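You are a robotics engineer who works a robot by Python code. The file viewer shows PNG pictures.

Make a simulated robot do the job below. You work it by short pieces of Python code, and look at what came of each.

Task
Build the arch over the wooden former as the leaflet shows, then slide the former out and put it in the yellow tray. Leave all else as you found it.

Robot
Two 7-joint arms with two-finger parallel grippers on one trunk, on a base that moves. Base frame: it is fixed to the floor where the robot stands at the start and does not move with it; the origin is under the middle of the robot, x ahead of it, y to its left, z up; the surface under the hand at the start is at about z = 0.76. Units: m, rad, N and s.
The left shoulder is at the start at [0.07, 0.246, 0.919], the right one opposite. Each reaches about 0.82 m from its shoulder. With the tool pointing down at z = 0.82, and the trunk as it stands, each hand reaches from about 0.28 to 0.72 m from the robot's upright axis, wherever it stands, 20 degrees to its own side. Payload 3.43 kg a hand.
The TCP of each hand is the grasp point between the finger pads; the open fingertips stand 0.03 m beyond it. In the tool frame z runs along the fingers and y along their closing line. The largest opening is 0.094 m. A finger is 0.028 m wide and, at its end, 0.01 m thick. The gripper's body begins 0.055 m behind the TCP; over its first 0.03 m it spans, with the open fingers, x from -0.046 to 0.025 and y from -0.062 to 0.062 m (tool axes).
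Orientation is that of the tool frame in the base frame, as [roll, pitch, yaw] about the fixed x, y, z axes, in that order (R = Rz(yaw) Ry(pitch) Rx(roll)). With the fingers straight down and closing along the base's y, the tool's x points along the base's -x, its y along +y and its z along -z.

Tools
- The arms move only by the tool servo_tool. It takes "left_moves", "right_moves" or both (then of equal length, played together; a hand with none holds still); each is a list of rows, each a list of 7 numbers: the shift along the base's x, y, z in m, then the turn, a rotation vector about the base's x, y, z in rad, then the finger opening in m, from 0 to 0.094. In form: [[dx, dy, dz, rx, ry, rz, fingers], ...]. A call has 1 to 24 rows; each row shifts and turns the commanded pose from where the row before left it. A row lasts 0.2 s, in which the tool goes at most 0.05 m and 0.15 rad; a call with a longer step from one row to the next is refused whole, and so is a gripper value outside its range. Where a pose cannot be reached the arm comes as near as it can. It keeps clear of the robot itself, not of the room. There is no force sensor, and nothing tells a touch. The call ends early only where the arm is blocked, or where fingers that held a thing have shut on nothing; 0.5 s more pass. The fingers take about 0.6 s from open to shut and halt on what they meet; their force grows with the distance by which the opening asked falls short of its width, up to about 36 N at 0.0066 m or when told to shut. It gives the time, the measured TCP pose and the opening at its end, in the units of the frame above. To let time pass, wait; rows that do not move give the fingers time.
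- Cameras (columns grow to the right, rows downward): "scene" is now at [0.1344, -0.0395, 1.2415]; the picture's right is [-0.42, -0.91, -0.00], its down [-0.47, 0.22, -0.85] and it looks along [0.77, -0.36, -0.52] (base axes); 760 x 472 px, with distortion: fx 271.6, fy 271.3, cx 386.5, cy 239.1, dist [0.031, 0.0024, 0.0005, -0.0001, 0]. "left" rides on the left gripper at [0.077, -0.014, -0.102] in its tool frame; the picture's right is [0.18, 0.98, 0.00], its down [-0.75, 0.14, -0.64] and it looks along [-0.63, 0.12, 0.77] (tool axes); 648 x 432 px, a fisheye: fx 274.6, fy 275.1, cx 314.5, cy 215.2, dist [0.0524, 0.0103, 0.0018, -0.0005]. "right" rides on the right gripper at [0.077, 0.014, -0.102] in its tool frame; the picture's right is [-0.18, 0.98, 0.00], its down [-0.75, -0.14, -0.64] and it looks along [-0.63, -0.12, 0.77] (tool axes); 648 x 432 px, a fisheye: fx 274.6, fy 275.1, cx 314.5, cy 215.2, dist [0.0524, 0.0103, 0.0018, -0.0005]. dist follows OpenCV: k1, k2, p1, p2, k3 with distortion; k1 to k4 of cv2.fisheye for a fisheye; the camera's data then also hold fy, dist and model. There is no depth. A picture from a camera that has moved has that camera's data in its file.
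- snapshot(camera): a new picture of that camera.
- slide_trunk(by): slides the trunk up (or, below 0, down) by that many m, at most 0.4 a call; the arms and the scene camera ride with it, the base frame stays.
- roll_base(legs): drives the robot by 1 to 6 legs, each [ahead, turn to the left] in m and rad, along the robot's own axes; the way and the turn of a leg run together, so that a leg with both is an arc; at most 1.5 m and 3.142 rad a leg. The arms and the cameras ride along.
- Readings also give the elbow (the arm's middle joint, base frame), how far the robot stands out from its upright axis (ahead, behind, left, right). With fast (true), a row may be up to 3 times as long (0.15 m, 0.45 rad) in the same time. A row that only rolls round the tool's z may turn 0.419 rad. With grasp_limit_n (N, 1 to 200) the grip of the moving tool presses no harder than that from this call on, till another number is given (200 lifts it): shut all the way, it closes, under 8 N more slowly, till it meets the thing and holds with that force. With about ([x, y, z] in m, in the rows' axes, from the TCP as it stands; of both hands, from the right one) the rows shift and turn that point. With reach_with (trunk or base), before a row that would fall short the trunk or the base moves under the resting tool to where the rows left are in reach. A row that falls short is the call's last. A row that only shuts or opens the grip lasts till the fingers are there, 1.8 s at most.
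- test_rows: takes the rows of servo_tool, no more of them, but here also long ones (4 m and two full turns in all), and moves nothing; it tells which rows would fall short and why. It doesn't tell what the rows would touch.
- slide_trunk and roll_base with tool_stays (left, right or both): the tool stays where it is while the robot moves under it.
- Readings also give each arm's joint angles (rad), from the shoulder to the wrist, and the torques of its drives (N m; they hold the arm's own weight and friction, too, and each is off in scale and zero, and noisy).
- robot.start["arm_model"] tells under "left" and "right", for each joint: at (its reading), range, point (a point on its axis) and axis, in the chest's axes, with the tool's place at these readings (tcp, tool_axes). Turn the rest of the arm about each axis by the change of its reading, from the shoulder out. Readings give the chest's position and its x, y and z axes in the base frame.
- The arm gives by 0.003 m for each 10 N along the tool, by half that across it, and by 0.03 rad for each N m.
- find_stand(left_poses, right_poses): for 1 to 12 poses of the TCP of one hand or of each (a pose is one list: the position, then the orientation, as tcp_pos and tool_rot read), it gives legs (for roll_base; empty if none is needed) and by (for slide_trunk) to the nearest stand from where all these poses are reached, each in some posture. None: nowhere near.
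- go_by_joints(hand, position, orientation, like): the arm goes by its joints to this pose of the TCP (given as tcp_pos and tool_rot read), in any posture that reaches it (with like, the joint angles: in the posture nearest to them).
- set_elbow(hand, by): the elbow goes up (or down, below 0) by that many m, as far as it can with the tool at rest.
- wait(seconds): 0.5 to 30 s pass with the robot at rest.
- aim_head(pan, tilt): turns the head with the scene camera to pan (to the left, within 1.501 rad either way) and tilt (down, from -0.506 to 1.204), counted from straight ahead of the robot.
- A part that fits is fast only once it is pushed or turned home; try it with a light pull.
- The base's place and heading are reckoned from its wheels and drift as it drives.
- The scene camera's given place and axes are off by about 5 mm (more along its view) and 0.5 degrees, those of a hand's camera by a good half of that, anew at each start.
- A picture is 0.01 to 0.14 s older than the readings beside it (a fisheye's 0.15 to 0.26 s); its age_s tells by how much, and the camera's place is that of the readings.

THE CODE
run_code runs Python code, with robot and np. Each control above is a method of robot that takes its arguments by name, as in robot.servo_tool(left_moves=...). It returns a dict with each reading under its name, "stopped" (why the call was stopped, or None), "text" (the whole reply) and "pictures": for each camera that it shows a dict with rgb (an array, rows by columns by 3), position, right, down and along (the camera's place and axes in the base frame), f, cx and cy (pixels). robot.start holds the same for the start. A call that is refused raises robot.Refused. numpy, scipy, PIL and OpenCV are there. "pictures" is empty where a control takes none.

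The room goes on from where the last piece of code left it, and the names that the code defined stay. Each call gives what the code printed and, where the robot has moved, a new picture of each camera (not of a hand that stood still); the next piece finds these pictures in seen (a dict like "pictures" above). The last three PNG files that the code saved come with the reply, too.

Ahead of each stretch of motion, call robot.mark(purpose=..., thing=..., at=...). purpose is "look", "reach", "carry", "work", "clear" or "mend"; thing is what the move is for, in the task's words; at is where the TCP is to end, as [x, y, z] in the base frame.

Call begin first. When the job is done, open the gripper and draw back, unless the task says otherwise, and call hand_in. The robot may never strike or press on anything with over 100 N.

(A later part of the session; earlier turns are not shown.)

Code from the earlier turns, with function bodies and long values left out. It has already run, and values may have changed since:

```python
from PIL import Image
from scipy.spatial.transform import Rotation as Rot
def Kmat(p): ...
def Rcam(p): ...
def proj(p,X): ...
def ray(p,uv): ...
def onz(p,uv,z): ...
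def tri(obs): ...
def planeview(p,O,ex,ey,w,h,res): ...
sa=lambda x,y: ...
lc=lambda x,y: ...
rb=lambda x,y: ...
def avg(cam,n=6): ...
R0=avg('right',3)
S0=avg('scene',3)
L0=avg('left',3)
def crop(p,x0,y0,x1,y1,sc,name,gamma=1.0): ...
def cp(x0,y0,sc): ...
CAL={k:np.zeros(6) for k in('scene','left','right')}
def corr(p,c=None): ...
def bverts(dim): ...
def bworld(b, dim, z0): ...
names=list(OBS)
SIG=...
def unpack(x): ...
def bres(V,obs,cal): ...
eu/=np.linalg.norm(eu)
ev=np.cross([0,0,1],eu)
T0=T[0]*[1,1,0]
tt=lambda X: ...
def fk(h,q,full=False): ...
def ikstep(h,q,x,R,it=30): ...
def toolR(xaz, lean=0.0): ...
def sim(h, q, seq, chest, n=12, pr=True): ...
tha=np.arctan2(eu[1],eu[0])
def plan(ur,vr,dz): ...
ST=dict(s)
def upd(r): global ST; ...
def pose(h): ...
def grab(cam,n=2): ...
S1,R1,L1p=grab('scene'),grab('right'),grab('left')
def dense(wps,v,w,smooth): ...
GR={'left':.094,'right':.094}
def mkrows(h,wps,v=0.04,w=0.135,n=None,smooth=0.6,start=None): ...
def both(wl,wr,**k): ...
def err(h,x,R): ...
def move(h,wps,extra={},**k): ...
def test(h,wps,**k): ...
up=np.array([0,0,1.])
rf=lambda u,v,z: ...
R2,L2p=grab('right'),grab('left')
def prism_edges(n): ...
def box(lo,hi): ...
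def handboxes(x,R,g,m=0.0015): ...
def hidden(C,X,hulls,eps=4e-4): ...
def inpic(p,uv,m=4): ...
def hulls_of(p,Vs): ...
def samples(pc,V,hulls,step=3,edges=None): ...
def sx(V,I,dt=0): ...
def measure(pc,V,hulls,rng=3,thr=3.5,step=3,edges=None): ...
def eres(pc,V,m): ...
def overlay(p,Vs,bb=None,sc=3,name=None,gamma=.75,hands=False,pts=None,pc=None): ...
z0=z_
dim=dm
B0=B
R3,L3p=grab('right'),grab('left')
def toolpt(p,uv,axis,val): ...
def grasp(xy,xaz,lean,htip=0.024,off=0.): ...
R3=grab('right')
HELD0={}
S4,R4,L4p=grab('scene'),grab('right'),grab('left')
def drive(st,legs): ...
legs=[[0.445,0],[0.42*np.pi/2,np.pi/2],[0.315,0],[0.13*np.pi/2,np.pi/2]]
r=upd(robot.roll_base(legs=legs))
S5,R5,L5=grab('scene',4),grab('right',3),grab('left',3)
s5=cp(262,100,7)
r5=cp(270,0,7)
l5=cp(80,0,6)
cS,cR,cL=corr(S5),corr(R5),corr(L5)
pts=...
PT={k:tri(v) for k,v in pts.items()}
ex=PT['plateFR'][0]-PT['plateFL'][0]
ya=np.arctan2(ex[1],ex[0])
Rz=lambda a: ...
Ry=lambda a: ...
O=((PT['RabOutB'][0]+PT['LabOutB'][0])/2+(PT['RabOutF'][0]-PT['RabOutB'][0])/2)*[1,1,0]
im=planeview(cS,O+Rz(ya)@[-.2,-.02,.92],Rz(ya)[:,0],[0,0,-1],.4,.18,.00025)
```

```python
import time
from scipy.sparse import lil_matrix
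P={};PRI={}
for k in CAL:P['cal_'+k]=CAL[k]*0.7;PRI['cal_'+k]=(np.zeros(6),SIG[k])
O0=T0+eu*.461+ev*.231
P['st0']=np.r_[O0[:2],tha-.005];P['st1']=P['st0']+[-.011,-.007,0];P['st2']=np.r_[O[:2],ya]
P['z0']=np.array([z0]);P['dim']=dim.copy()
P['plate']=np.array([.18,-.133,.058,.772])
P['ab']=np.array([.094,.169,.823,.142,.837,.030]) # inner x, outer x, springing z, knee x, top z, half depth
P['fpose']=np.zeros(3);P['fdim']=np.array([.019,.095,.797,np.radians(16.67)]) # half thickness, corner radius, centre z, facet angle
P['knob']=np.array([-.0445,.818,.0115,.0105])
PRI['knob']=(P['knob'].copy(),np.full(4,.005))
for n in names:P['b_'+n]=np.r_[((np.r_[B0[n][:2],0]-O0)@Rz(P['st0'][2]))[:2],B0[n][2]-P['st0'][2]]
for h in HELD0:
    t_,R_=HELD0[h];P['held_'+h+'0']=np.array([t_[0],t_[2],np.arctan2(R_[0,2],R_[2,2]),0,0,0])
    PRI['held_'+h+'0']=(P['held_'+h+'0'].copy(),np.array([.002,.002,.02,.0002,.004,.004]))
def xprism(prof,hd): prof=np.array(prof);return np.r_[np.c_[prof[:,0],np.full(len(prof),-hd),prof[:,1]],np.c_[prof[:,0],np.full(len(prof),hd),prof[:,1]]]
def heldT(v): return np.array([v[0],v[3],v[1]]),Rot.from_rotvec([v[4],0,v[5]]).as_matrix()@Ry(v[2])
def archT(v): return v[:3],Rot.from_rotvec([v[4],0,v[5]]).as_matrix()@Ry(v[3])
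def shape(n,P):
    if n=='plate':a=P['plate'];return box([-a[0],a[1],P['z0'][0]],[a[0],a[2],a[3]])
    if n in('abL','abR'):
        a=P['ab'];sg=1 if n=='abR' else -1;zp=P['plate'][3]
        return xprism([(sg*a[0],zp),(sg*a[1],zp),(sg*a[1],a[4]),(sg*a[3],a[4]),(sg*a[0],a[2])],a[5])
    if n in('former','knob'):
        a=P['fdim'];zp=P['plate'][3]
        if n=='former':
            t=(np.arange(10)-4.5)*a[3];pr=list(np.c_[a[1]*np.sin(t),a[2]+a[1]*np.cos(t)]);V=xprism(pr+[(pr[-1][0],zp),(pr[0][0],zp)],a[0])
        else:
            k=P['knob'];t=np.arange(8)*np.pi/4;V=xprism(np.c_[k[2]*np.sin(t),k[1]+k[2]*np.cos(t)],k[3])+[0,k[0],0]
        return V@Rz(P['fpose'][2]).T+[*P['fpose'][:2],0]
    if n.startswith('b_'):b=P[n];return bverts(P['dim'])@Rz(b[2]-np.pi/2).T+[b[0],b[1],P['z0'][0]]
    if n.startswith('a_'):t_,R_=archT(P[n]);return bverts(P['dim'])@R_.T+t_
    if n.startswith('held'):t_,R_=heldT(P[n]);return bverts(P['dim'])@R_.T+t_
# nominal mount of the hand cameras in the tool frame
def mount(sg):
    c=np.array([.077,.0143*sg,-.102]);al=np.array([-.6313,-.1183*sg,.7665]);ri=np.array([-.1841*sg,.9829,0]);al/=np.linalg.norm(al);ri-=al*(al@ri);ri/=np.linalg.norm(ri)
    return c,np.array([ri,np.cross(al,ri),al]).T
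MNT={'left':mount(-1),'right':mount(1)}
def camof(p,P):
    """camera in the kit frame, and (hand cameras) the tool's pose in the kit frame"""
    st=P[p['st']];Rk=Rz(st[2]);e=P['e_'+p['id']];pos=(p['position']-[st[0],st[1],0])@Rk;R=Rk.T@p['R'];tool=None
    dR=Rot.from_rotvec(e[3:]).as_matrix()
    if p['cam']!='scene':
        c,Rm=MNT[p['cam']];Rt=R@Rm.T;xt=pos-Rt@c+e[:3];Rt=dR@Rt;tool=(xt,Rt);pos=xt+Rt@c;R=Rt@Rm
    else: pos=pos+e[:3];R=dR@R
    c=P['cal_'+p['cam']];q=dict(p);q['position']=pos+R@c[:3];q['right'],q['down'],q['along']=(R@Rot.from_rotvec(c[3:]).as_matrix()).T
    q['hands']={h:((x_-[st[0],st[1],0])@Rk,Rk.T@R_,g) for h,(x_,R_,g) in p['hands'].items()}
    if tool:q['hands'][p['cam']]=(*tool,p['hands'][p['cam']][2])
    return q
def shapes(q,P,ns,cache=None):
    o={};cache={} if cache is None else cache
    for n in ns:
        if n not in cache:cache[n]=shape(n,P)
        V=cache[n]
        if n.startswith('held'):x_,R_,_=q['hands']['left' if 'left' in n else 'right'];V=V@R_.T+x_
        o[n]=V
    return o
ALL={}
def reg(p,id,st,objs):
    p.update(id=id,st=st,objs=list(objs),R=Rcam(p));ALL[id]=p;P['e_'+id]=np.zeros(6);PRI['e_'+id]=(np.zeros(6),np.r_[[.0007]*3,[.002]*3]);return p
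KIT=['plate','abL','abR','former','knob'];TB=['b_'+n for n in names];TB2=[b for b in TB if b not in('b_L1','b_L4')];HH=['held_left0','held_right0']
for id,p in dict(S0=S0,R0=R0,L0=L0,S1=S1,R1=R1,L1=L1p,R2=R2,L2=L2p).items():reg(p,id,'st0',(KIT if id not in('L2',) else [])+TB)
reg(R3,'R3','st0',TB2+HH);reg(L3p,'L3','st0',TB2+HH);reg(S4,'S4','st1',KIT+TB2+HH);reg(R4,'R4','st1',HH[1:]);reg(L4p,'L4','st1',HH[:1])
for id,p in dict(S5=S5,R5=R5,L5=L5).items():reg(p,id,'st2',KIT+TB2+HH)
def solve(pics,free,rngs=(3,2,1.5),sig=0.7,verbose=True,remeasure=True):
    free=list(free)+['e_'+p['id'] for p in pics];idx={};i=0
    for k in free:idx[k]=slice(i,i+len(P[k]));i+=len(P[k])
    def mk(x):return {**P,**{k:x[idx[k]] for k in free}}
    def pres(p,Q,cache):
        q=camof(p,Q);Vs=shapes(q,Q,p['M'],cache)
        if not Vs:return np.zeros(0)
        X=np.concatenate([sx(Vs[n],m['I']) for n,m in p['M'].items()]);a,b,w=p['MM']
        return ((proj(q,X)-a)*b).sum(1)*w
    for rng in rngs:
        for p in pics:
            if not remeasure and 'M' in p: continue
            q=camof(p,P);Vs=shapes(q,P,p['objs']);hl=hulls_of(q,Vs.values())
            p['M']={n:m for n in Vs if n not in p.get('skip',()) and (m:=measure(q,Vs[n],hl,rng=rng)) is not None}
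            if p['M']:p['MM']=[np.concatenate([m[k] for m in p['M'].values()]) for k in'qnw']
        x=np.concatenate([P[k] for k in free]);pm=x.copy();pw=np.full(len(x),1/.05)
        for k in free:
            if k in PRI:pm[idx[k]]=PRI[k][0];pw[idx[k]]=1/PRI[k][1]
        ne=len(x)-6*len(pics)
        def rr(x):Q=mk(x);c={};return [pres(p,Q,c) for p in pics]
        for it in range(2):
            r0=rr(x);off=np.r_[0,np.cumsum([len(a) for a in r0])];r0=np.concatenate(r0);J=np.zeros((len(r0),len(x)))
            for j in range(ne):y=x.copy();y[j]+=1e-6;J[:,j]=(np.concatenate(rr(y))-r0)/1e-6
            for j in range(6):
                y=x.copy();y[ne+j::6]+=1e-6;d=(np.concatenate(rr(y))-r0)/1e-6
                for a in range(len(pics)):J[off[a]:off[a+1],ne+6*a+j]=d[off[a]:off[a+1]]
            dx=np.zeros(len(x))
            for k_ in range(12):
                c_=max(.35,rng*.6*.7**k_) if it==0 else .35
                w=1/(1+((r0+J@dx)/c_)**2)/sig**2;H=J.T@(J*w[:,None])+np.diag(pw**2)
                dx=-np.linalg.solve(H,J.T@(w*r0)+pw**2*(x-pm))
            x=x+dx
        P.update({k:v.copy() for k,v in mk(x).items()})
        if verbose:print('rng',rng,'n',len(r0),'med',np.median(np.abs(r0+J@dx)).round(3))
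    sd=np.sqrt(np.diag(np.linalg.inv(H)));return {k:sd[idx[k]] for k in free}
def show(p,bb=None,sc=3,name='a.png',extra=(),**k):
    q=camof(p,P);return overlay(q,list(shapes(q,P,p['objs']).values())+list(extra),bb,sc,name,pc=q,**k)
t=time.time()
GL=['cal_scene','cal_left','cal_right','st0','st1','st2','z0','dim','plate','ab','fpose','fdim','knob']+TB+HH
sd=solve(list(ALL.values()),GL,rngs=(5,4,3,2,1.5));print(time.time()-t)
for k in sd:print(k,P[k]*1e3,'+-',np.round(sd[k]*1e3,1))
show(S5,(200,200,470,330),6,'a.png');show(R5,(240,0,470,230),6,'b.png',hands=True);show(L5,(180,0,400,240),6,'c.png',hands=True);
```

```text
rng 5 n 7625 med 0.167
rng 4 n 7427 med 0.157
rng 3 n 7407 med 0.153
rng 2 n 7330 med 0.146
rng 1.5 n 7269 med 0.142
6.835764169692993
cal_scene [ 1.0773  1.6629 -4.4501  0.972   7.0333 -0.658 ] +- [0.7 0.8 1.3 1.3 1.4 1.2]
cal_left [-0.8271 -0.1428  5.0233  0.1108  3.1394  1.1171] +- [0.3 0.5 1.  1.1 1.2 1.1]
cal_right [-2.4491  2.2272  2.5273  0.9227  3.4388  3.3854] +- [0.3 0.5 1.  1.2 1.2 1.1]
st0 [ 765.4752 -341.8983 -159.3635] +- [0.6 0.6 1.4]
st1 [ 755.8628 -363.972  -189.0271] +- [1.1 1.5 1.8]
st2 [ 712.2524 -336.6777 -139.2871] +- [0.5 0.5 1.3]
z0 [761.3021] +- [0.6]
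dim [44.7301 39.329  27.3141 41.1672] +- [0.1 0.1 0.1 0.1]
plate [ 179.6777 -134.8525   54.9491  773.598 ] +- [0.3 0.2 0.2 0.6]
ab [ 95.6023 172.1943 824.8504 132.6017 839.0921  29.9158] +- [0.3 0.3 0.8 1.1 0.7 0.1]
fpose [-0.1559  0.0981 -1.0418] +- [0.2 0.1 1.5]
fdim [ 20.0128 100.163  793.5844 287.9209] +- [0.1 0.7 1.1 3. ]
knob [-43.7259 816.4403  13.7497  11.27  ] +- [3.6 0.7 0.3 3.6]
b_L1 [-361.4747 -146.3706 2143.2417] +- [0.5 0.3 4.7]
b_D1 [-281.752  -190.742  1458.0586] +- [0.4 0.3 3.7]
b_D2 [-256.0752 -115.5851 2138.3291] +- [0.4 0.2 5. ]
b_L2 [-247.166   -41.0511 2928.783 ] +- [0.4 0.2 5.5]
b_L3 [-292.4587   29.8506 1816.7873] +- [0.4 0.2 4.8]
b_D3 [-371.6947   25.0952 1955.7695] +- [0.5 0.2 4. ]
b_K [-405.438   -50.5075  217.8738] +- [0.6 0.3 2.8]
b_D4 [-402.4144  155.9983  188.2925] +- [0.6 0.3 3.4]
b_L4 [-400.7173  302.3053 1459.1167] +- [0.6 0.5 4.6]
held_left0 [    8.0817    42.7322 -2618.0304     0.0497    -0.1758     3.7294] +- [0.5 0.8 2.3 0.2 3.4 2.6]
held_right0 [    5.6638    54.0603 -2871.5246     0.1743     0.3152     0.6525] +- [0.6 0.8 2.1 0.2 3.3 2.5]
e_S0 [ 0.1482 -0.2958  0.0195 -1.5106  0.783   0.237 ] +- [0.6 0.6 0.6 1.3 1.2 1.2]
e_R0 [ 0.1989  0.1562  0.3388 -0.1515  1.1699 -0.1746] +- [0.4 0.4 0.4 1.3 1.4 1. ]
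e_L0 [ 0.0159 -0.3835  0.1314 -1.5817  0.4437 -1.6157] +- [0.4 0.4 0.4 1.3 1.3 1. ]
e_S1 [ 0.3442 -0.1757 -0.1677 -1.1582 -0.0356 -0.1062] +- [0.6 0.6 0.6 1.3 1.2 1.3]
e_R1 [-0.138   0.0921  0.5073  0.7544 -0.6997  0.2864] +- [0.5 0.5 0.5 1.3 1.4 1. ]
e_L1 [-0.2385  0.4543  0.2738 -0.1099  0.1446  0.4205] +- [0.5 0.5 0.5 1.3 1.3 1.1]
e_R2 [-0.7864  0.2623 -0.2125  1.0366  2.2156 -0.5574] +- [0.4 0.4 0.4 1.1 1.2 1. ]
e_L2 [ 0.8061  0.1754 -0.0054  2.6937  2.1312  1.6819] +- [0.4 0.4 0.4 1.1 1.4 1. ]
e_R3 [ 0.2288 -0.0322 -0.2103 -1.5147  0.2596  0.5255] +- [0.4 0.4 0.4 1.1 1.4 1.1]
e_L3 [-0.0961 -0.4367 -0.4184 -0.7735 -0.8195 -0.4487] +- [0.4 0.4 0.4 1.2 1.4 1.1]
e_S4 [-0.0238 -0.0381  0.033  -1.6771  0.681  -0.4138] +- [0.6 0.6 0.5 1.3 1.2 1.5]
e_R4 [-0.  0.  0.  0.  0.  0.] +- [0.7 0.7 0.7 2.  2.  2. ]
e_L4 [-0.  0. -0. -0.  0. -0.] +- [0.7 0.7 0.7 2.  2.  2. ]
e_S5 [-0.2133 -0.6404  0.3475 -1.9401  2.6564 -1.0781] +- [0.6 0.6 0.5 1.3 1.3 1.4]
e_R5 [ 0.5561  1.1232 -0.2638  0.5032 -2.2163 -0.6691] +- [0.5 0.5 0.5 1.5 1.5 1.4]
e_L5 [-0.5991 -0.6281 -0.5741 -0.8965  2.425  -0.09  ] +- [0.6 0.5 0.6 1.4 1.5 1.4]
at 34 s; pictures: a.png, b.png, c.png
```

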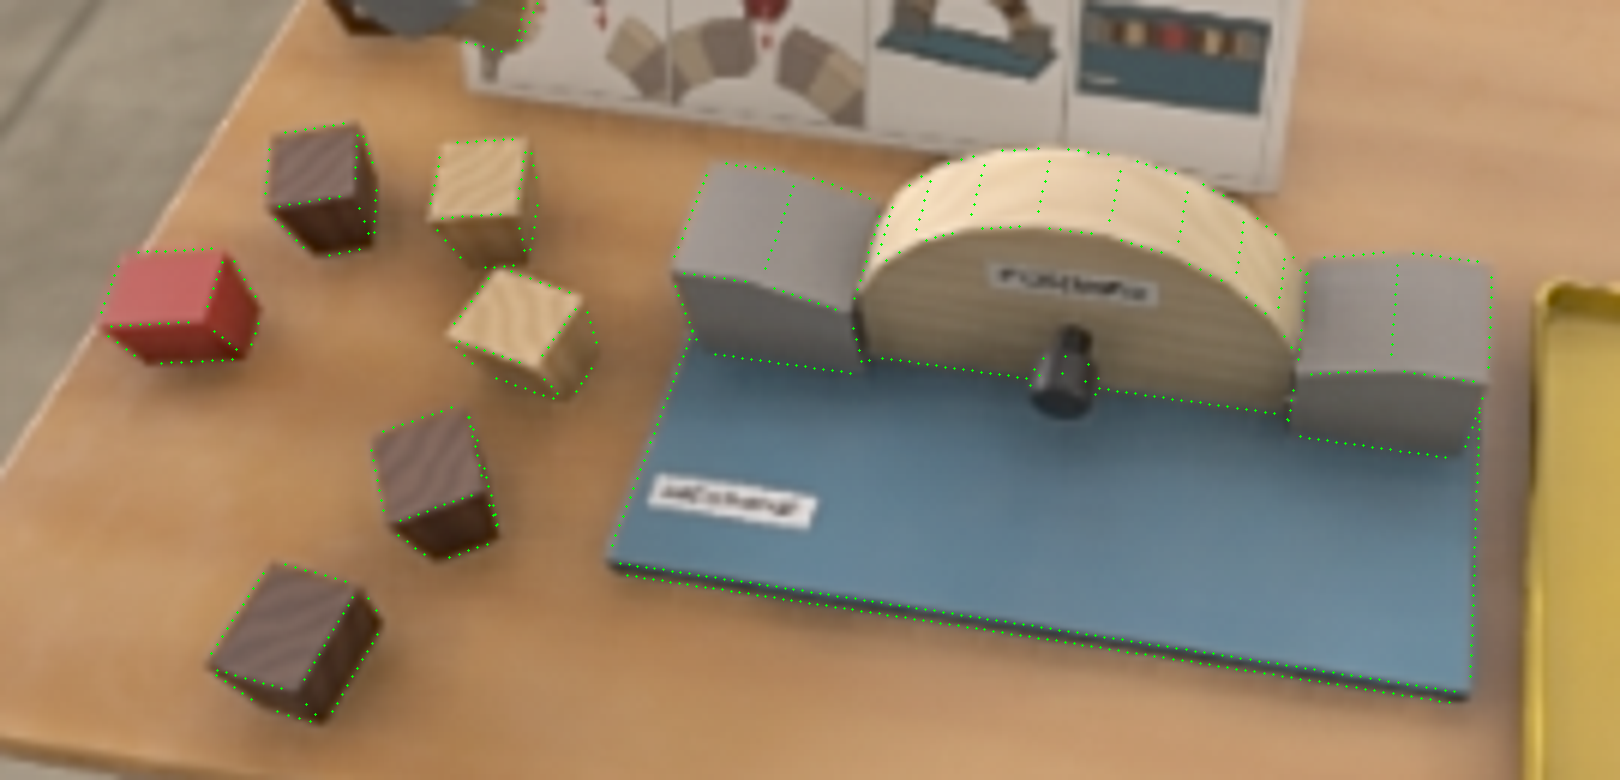

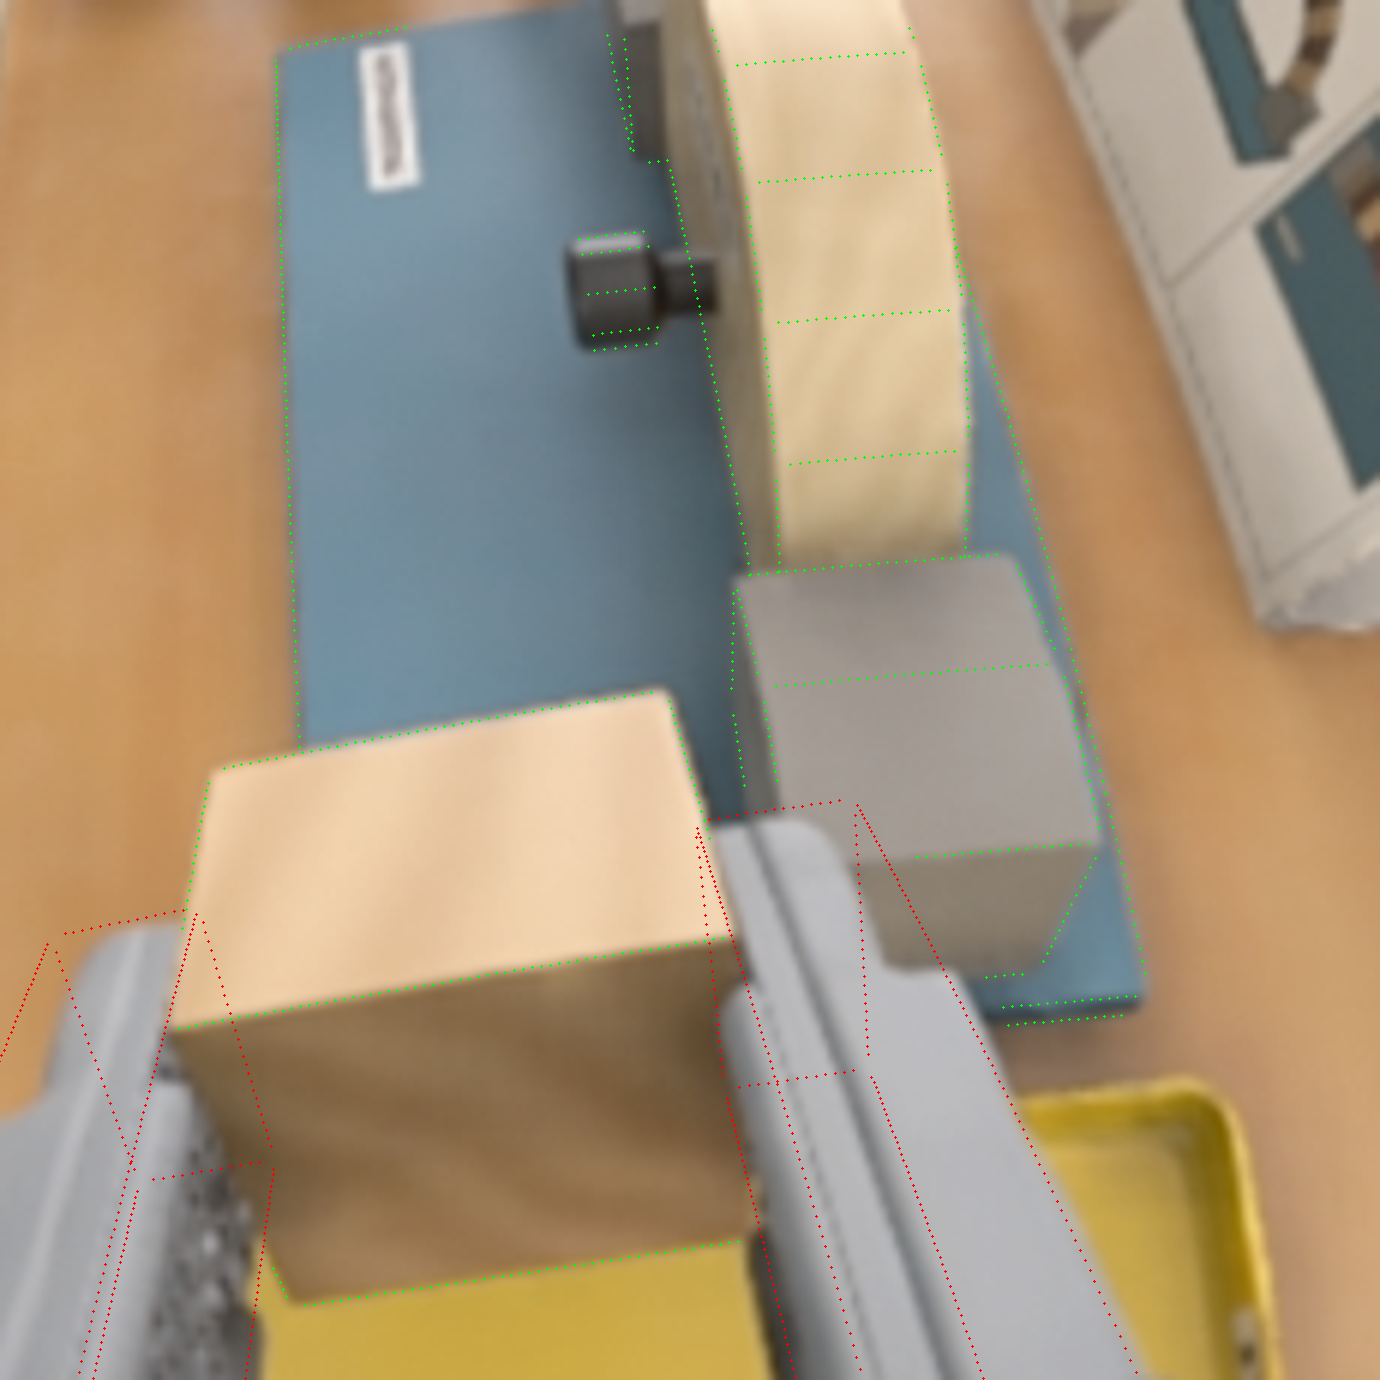

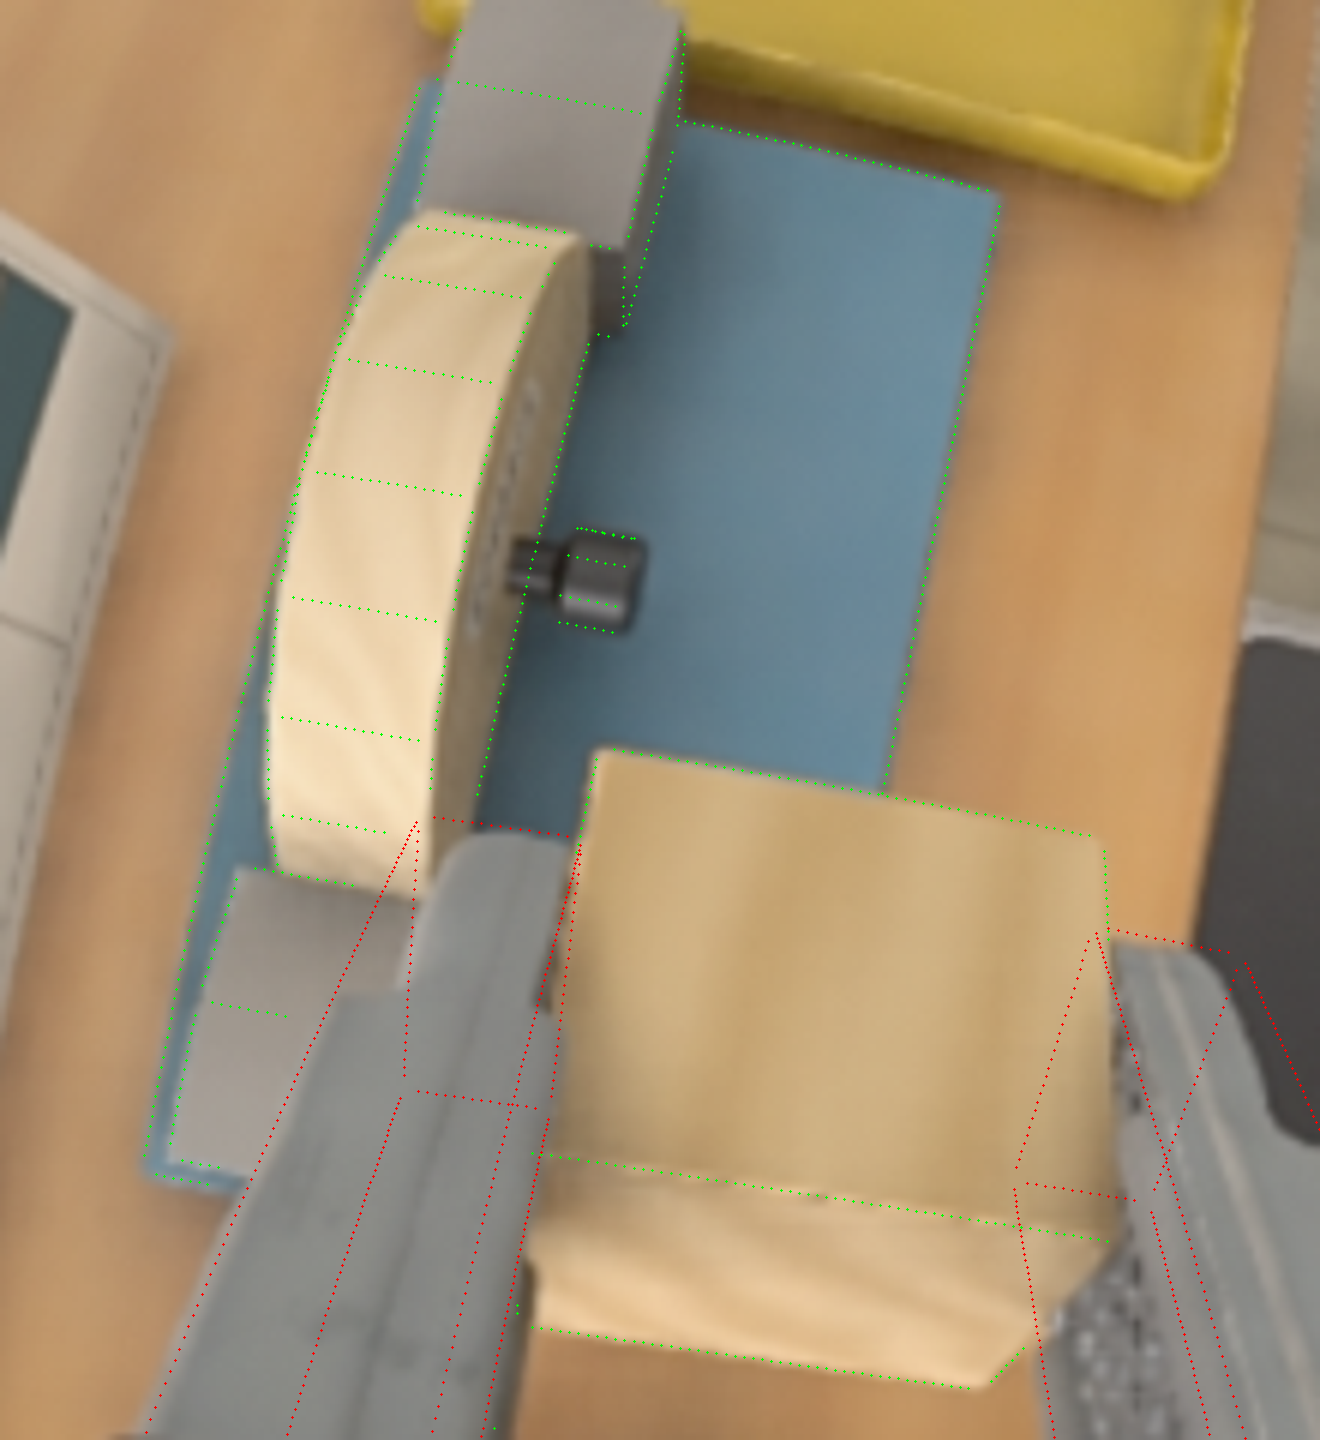

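```python
def sharp_edges(V,C):
    n=len(V)//2;E=prism_edges(n)
    if n==4:return E
    c=V.mean(0);N=[]
    for i in range(n):
        v=np.cross(V[(i+1)%n]-V[i],V[n+i]-V[i]);v/=np.linalg.norm(v);N.append(v*np.sign(v@(V[i]-c)))
    return E[:2*n]+[(i,n+i) for i in range(n) if N[i]@N[i-1]<.6 or (N[i]@(C-V[i]))*(N[i-1]@(C-V[i]))<0]
_samples=samples
def samples(pc,V,hulls,step=3,edges=None): return _samples(pc,V,hulls,step,edges or sharp_edges(V,pc['position']))
sd=solve(list(ALL.values()),GL,rngs=(2,1.5))
for k in('dim','ab','fpose','fdim','z0','plate'):print(k,P[k]*1e3,'+-',np.round(sd[k]*1e3,1))
def k2b(x,R=None):
    st=P['st2'];Rk=Rz(st[2]);X=np.array(x)@Rk.T+[st[0],st[1],0]
    return X if R is None else (X,Rk@R)
def b2k(x,R=None):
    st=P['st2'];Rk=Rz(st[2]);X=(np.array(x)-[st[0],st[1],0])@Rk
    return X if R is None else (X,Rk.T@R)
AL=np.radians(16);RA=.099;ZC=.794
def slot(k,dr=0,dt=0):
    t=(k-5)*AL;return np.array([(RA+dr)*np.sin(t)+dt*np.cos(t),0,ZC+(RA+dr)*np.cos(t)-dt*np.sin(t),t,0,0])
def toolfor(v,held,flip):
    t_,R_=archT(v);R_=R_@Rz(np.pi) if flip else R_;th,Rh=heldT(P[held]);Rt=R_@Rh.T
    return t_-Rt@th,Rt
tl=toolfor(slot(1),'held_left0',True);tr=toolfor(slot(9),'held_right0',False);print(tl,tr)
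wl=[(*k2b(tl[0]+[-.02,-.005,.08],tl[1]),0),(*k2b(tl[0]+[-.010,0,.030],tl[1]),0)]
wr=[(*k2b(tr[0]+[.025,-.008,.07],tr[1]),0),(*k2b(tr[0]+[.010,0,.030],tr[1]),0)]
mv=both(wl,wr,v=.035);t=robot.test_rows(**mv)['text'];print(len(mv['left_moves']),t)
if t.startswith('every'):
    robot.mark(purpose='carry',thing='light arch blocks',at=list(map(float,k2b(tl[0]))))
    r=upd(robot.servo_tool(**mv));print(err('left',*wl[-1][:2]),err('right',*wr[-1][:2]),sep='\n')
    S6,R6,L6=[reg(grab(c,3),c[0].upper()+'6','st2',KIT+TB2+HH) for c in('scene','right','left')]
    sd=solve(list(ALL.values()),GL,rngs=(4,2,1.5))
    for k in('cal_left','cal_right','st2','dim','ab','fpose','fdim','z0','plate',*HH,'e_R6','e_L6'):print(k,P[k]*1e3,'+-',np.round(sd[k]*1e3,1))
    show(R6,(200,0,440,260),6,'b.png');show(L6,(200,0,440,260),6,'c.png');
```

```text
rng 2 n 7144 med 0.141
rng 1.5 n 7124 med 0.139
dim [44.7292 39.3295 27.3116 41.1652] +- [0.1 0.1 0.1 0.1]
ab [ 95.6864 172.1608 825.2078 138.7042 839.1853  29.9454] +- [0.3 0.3 0.8 1.7 0.7 0.1]
fpose [-0.1328  0.0688 -1.0498] +- [0.3 0.1 1.5]
fdim [ 20.0143 100.1847 793.2803 275.1728] +- [0.1 0.8 1.2 7.3]
z0 [761.2866] +- [0.6]
plate [ 179.628  -134.8727   54.9374  773.5841] +- [0.3 0.2 0.2 0.6]
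(array([-0.1196,  0.    ,  0.8683]), array([[ 0.8291,  0.0031,  0.5591],
       [ 0.0037, -1.    ,  0.0001],
       [ 0.5591,  0.002 , -0.8291]])) (array([ 0.1333, -0.0002,  0.8689]), array([[-0.6622, -0.0002, -0.7493],
       [-0.0006,  1.    ,  0.0003],
       [ 0.7493,  0.0007, -0.6622]]))
9 every row is in reach
('err mm', array([-1.3,  0. ,  0.5]), 'deg', array([-0.08, -0.14,  0.29]), 'gap', 0.0446, 'q', [1.751, 1.021, 1.168, 1.703, 1.874, 1.196, -1.511])
('err mm', array([-0.2,  0.5, -0.6]), 'deg', array([-0.21,  0.03,  0.39]), 'gap', 0.0441, 'q', [2.327, -0.168, -0.035, 1.787, 1.669, -1.196, 0.991])
rng 4 n 8349 med 0.151
rng 2 n 8290 med 0.14
rng 1.5 n 8258 med 0.138
cal_left [-0.8627 -0.0291  4.7887 -0.1516  3.2603  1.1678] +- [0.3 0.4 0.9 1.1 1.  1. ]
cal_right [-2.448   2.3344  1.9227  0.8688  3.0253  3.3265] +- [0.3 0.4 0.9 1.1 1.  1. ]
st2 [ 712.1082 -336.4302 -139.0157] +- [0.4 0.4 1.1]
dim [44.7627 39.3451 27.3383 41.1751] +- [0.1 0.1 0.1 0.1]
ab [ 95.6465 172.286  825.4731 138.5737 839.514   29.9165] +- [0.3 0.3 0.7 1.7 0.7 0.1]
fpose [ 0.0511  0.0035 -1.2996] +- [0.2 0.1 1.1]
fdim [ 19.9824 100.0356 793.9689 275.6926] +- [0.1 0.7 1.  5.6]
z0 [761.4946] +- [0.6]
plate [ 179.755  -134.7858   54.9029  774.0274] +- [0.3 0.2 0.1 0.6]
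held_left0 [    7.9578    42.6685 -2623.648      0.0582    -0.2355     3.4559] +- [0.5 0.7 2.1 0.2 3.3 2.5]
held_right0 [    5.9062    53.5764 -2872.3157     0.1852    -0.1039     0.8962] +- [0.5 0.7 2.  0.2 3.1 2.3]
e_R6 [ 0.7291  0.3744  0.9597 -1.2011  0.4861  0.0582] +- [0.5 0.4 0.4 1.3 1.4 1.2]
e_L6 [-0.431  -0.3921 -0.4816 -1.4427  0.9339 -0.1572] +- [0.5 0.4 0.4 1.3 1.7 1.3]
at 36 s; pictures: scene, right, left, b.png, c.png
```

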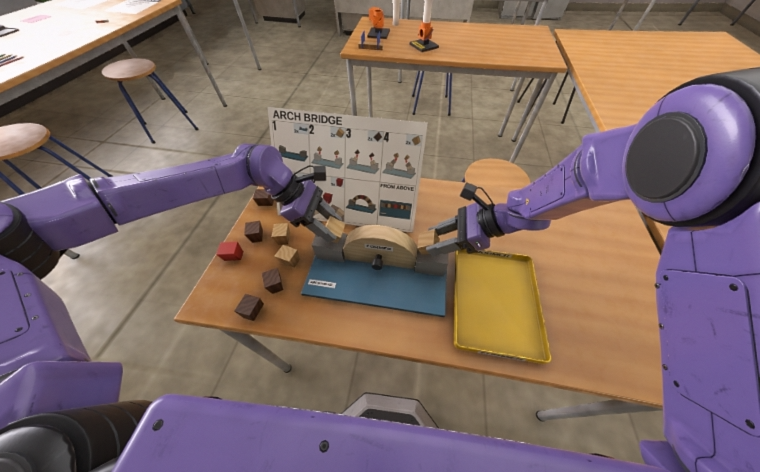

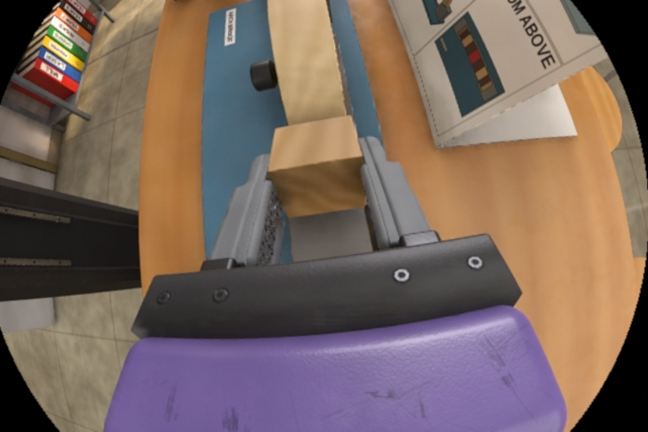

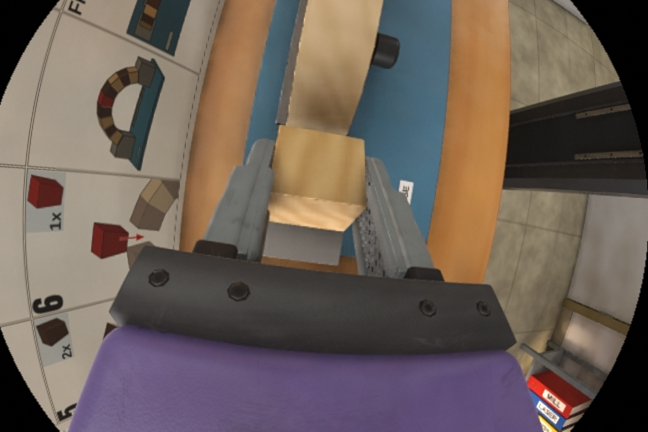

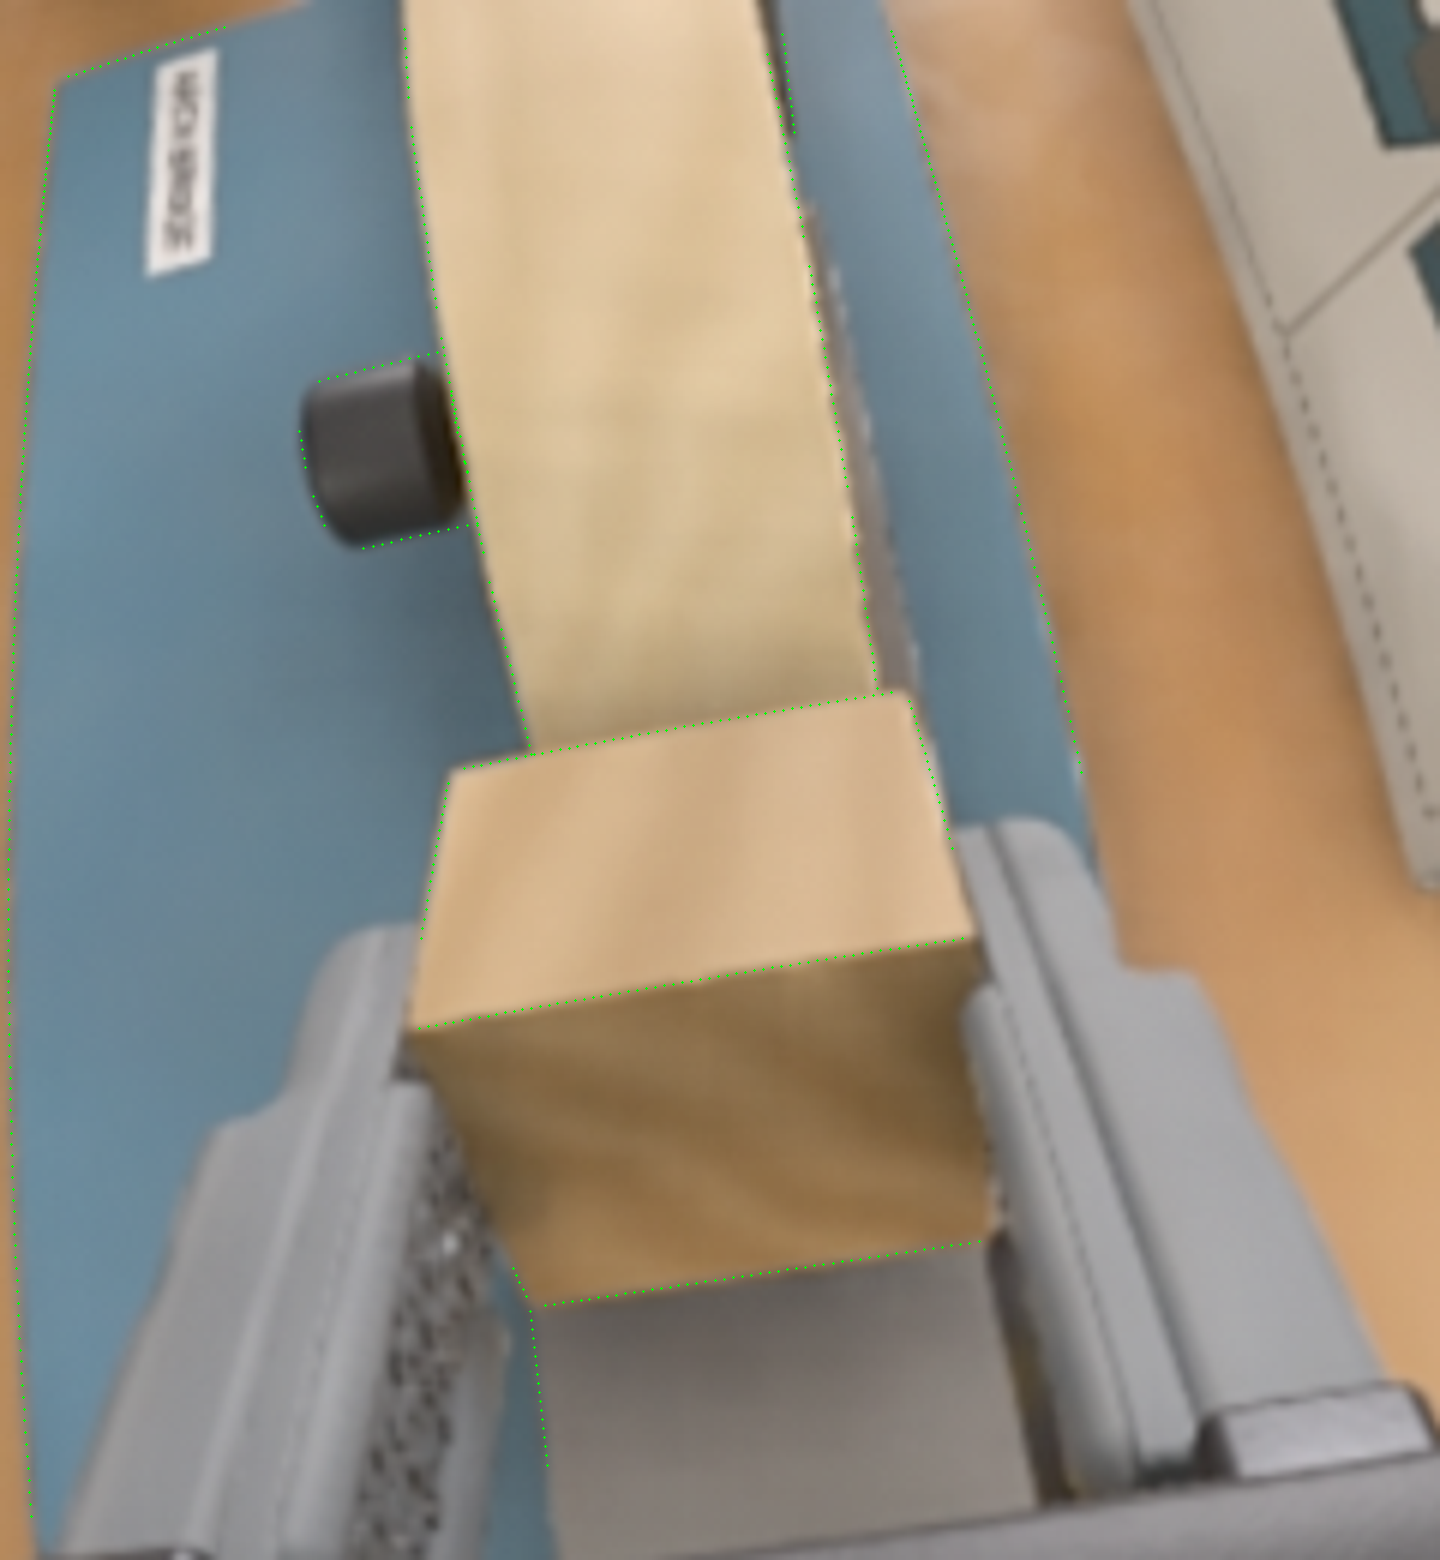

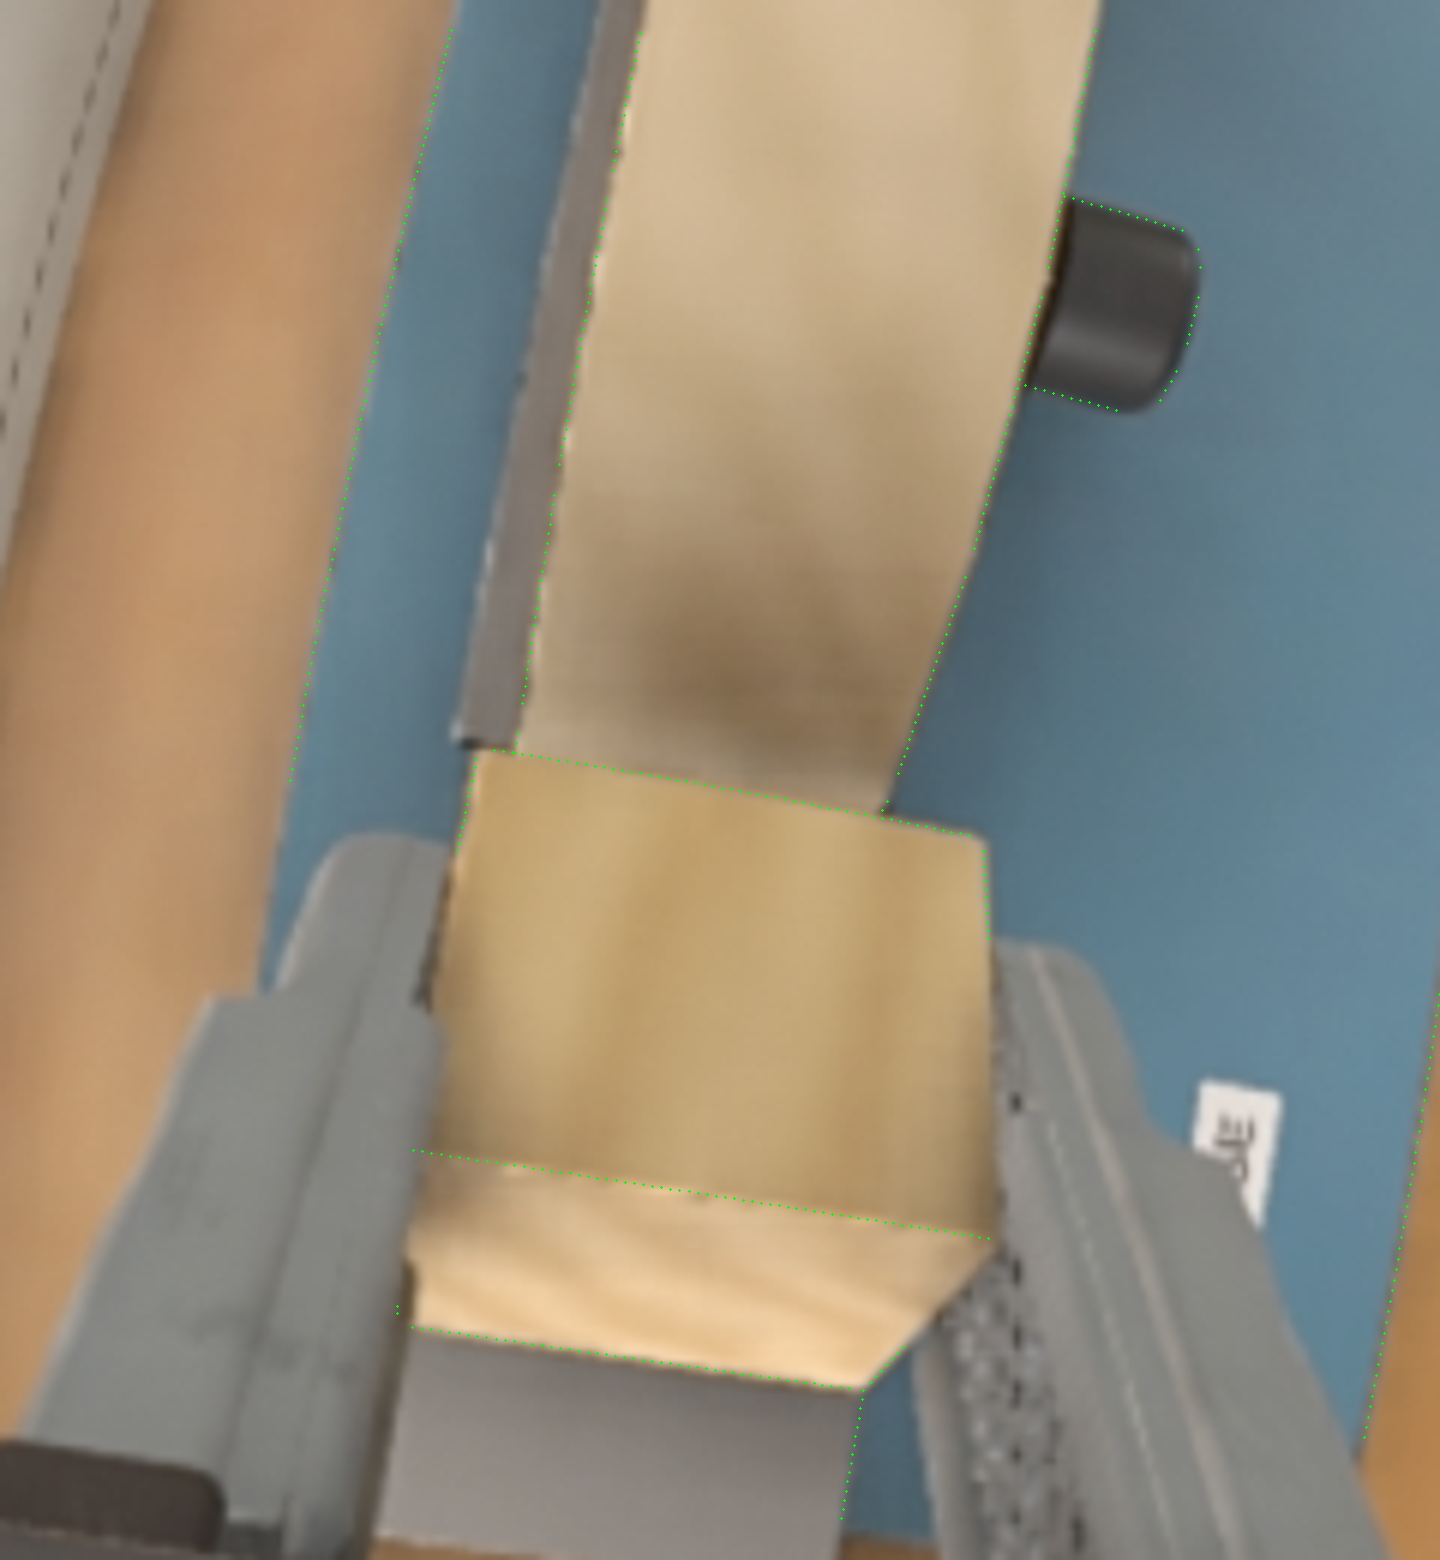

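```python
RA=.0992;ZC=.7943
def heldpose(p,held,flip):
    h=p['cam'];x_,R_,_=camof(p,P)['hands'][h];th,Rh=heldT(P[held]);Rb=R_@Rh@(Rz(np.pi) if flip else np.eye(3));t_=x_+R_@th
    a=np.arctan2(Rb[0,2],Rb[2,2]);rv=Rot.from_matrix(Rb@Ry(a).T).as_rotvec();return np.r_[t_,a,rv[0],rv[2]]
def dev(v,k):
    n=slot(k);d=(v[:3]-n[:3])@Ry(n[3])
    return 'slot %d: tang %+.2f  y %+.2f  rad %+.2f mm; tilt %+.2f rx %+.2f rz %+.2f deg'%(k,*(d*1e3),*np.degrees(v[3:]-n[3:]))
def vstart(p):
    h=p['cam'];x_,R_,_=camof(p,P)['hands'][h];return (*k2b(x_,R_),GR[h])
print(dev(heldpose(L6,'held_left0',True),1));print(dev(heldpose(R6,'held_right0',False),9))
tl=toolfor(slot(1,0.0002,.0005),'held_left0',True);tr=toolfor(slot(9,0.0002,-.0005),'held_right0',False)
mv=dict(left_moves=mkrows('left',[(*k2b(*tl),0)],n=5,start=vstart(L6)),right_moves=mkrows('right',[(*k2b(*tr),0)],n=5,start=vstart(R6)))
r=upd(robot.servo_tool(**mv));print(err('left',*k2b(*tl)),err('right',*k2b(*tr)),sep='\n')
S7,R7,L7=[reg(grab(c,3),c[0].upper()+'7','st2',KIT+TB2+HH) for c in('scene','right','left')]
sd=solve([S7,R7,L7],[],rngs=(4,2,1.5))
print(dev(heldpose(L7,'held_left0',True),1),P['e_L7']*1e3);print(dev(heldpose(R7,'held_right0',False),9),P['e_R7']*1e3)
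crop(S7,295,195,465,290,9,'a.png',.8)
show(R7,(200,0,440,260),6,'b.png');show(L7,(200,0,440,260),6,'c.png');
```

```text
slot 1: tang +23.20  y -0.20  rad +21.61 mm; tilt +0.10 rx -0.18 rz +0.17 deg
slot 9: tang -23.10  y -1.16  rad +22.21 mm; tilt +0.05 rx -0.19 rz +0.27 deg
('err mm', array([-1.9, -0.6,  1.1]), 'deg', array([ 0.25,  0.2 , -0.37]), 'gap', 0.0446, 'q', [1.693, 0.986, 1.161, 1.682, 1.881, 1.127, -1.513])
('err mm', array([0.5, 0.2, 0.4]), 'deg', array([ 0.2 ,  0.16, -0.14]), 'gap', 0.0441, 'q', [2.244, -0.188, -0.026, 1.752, 1.721, -1.157, 0.925])
rng 4 n 1101 med 0.125
rng 2 n 1099 med 0.113
rng 1.5 n 1098 med 0.111
slot 1: tang +0.94  y +0.40  rad +1.38 mm; tilt +0.22 rx +0.27 rz -0.33 deg [ 0.2434 -1.1445 -1.2063 -0.4904  0.8712 -0.2363]
slot 9: tang -0.99  y +0.41  rad +0.56 mm; tilt +0.07 rx +0.31 rz -0.29 deg [-0.3251 -1.5725 -0.9874  1.3659 -1.3688 -1.9322]
at 38 s; pictures: scene, right, left, a.png, b.png, c.png
```

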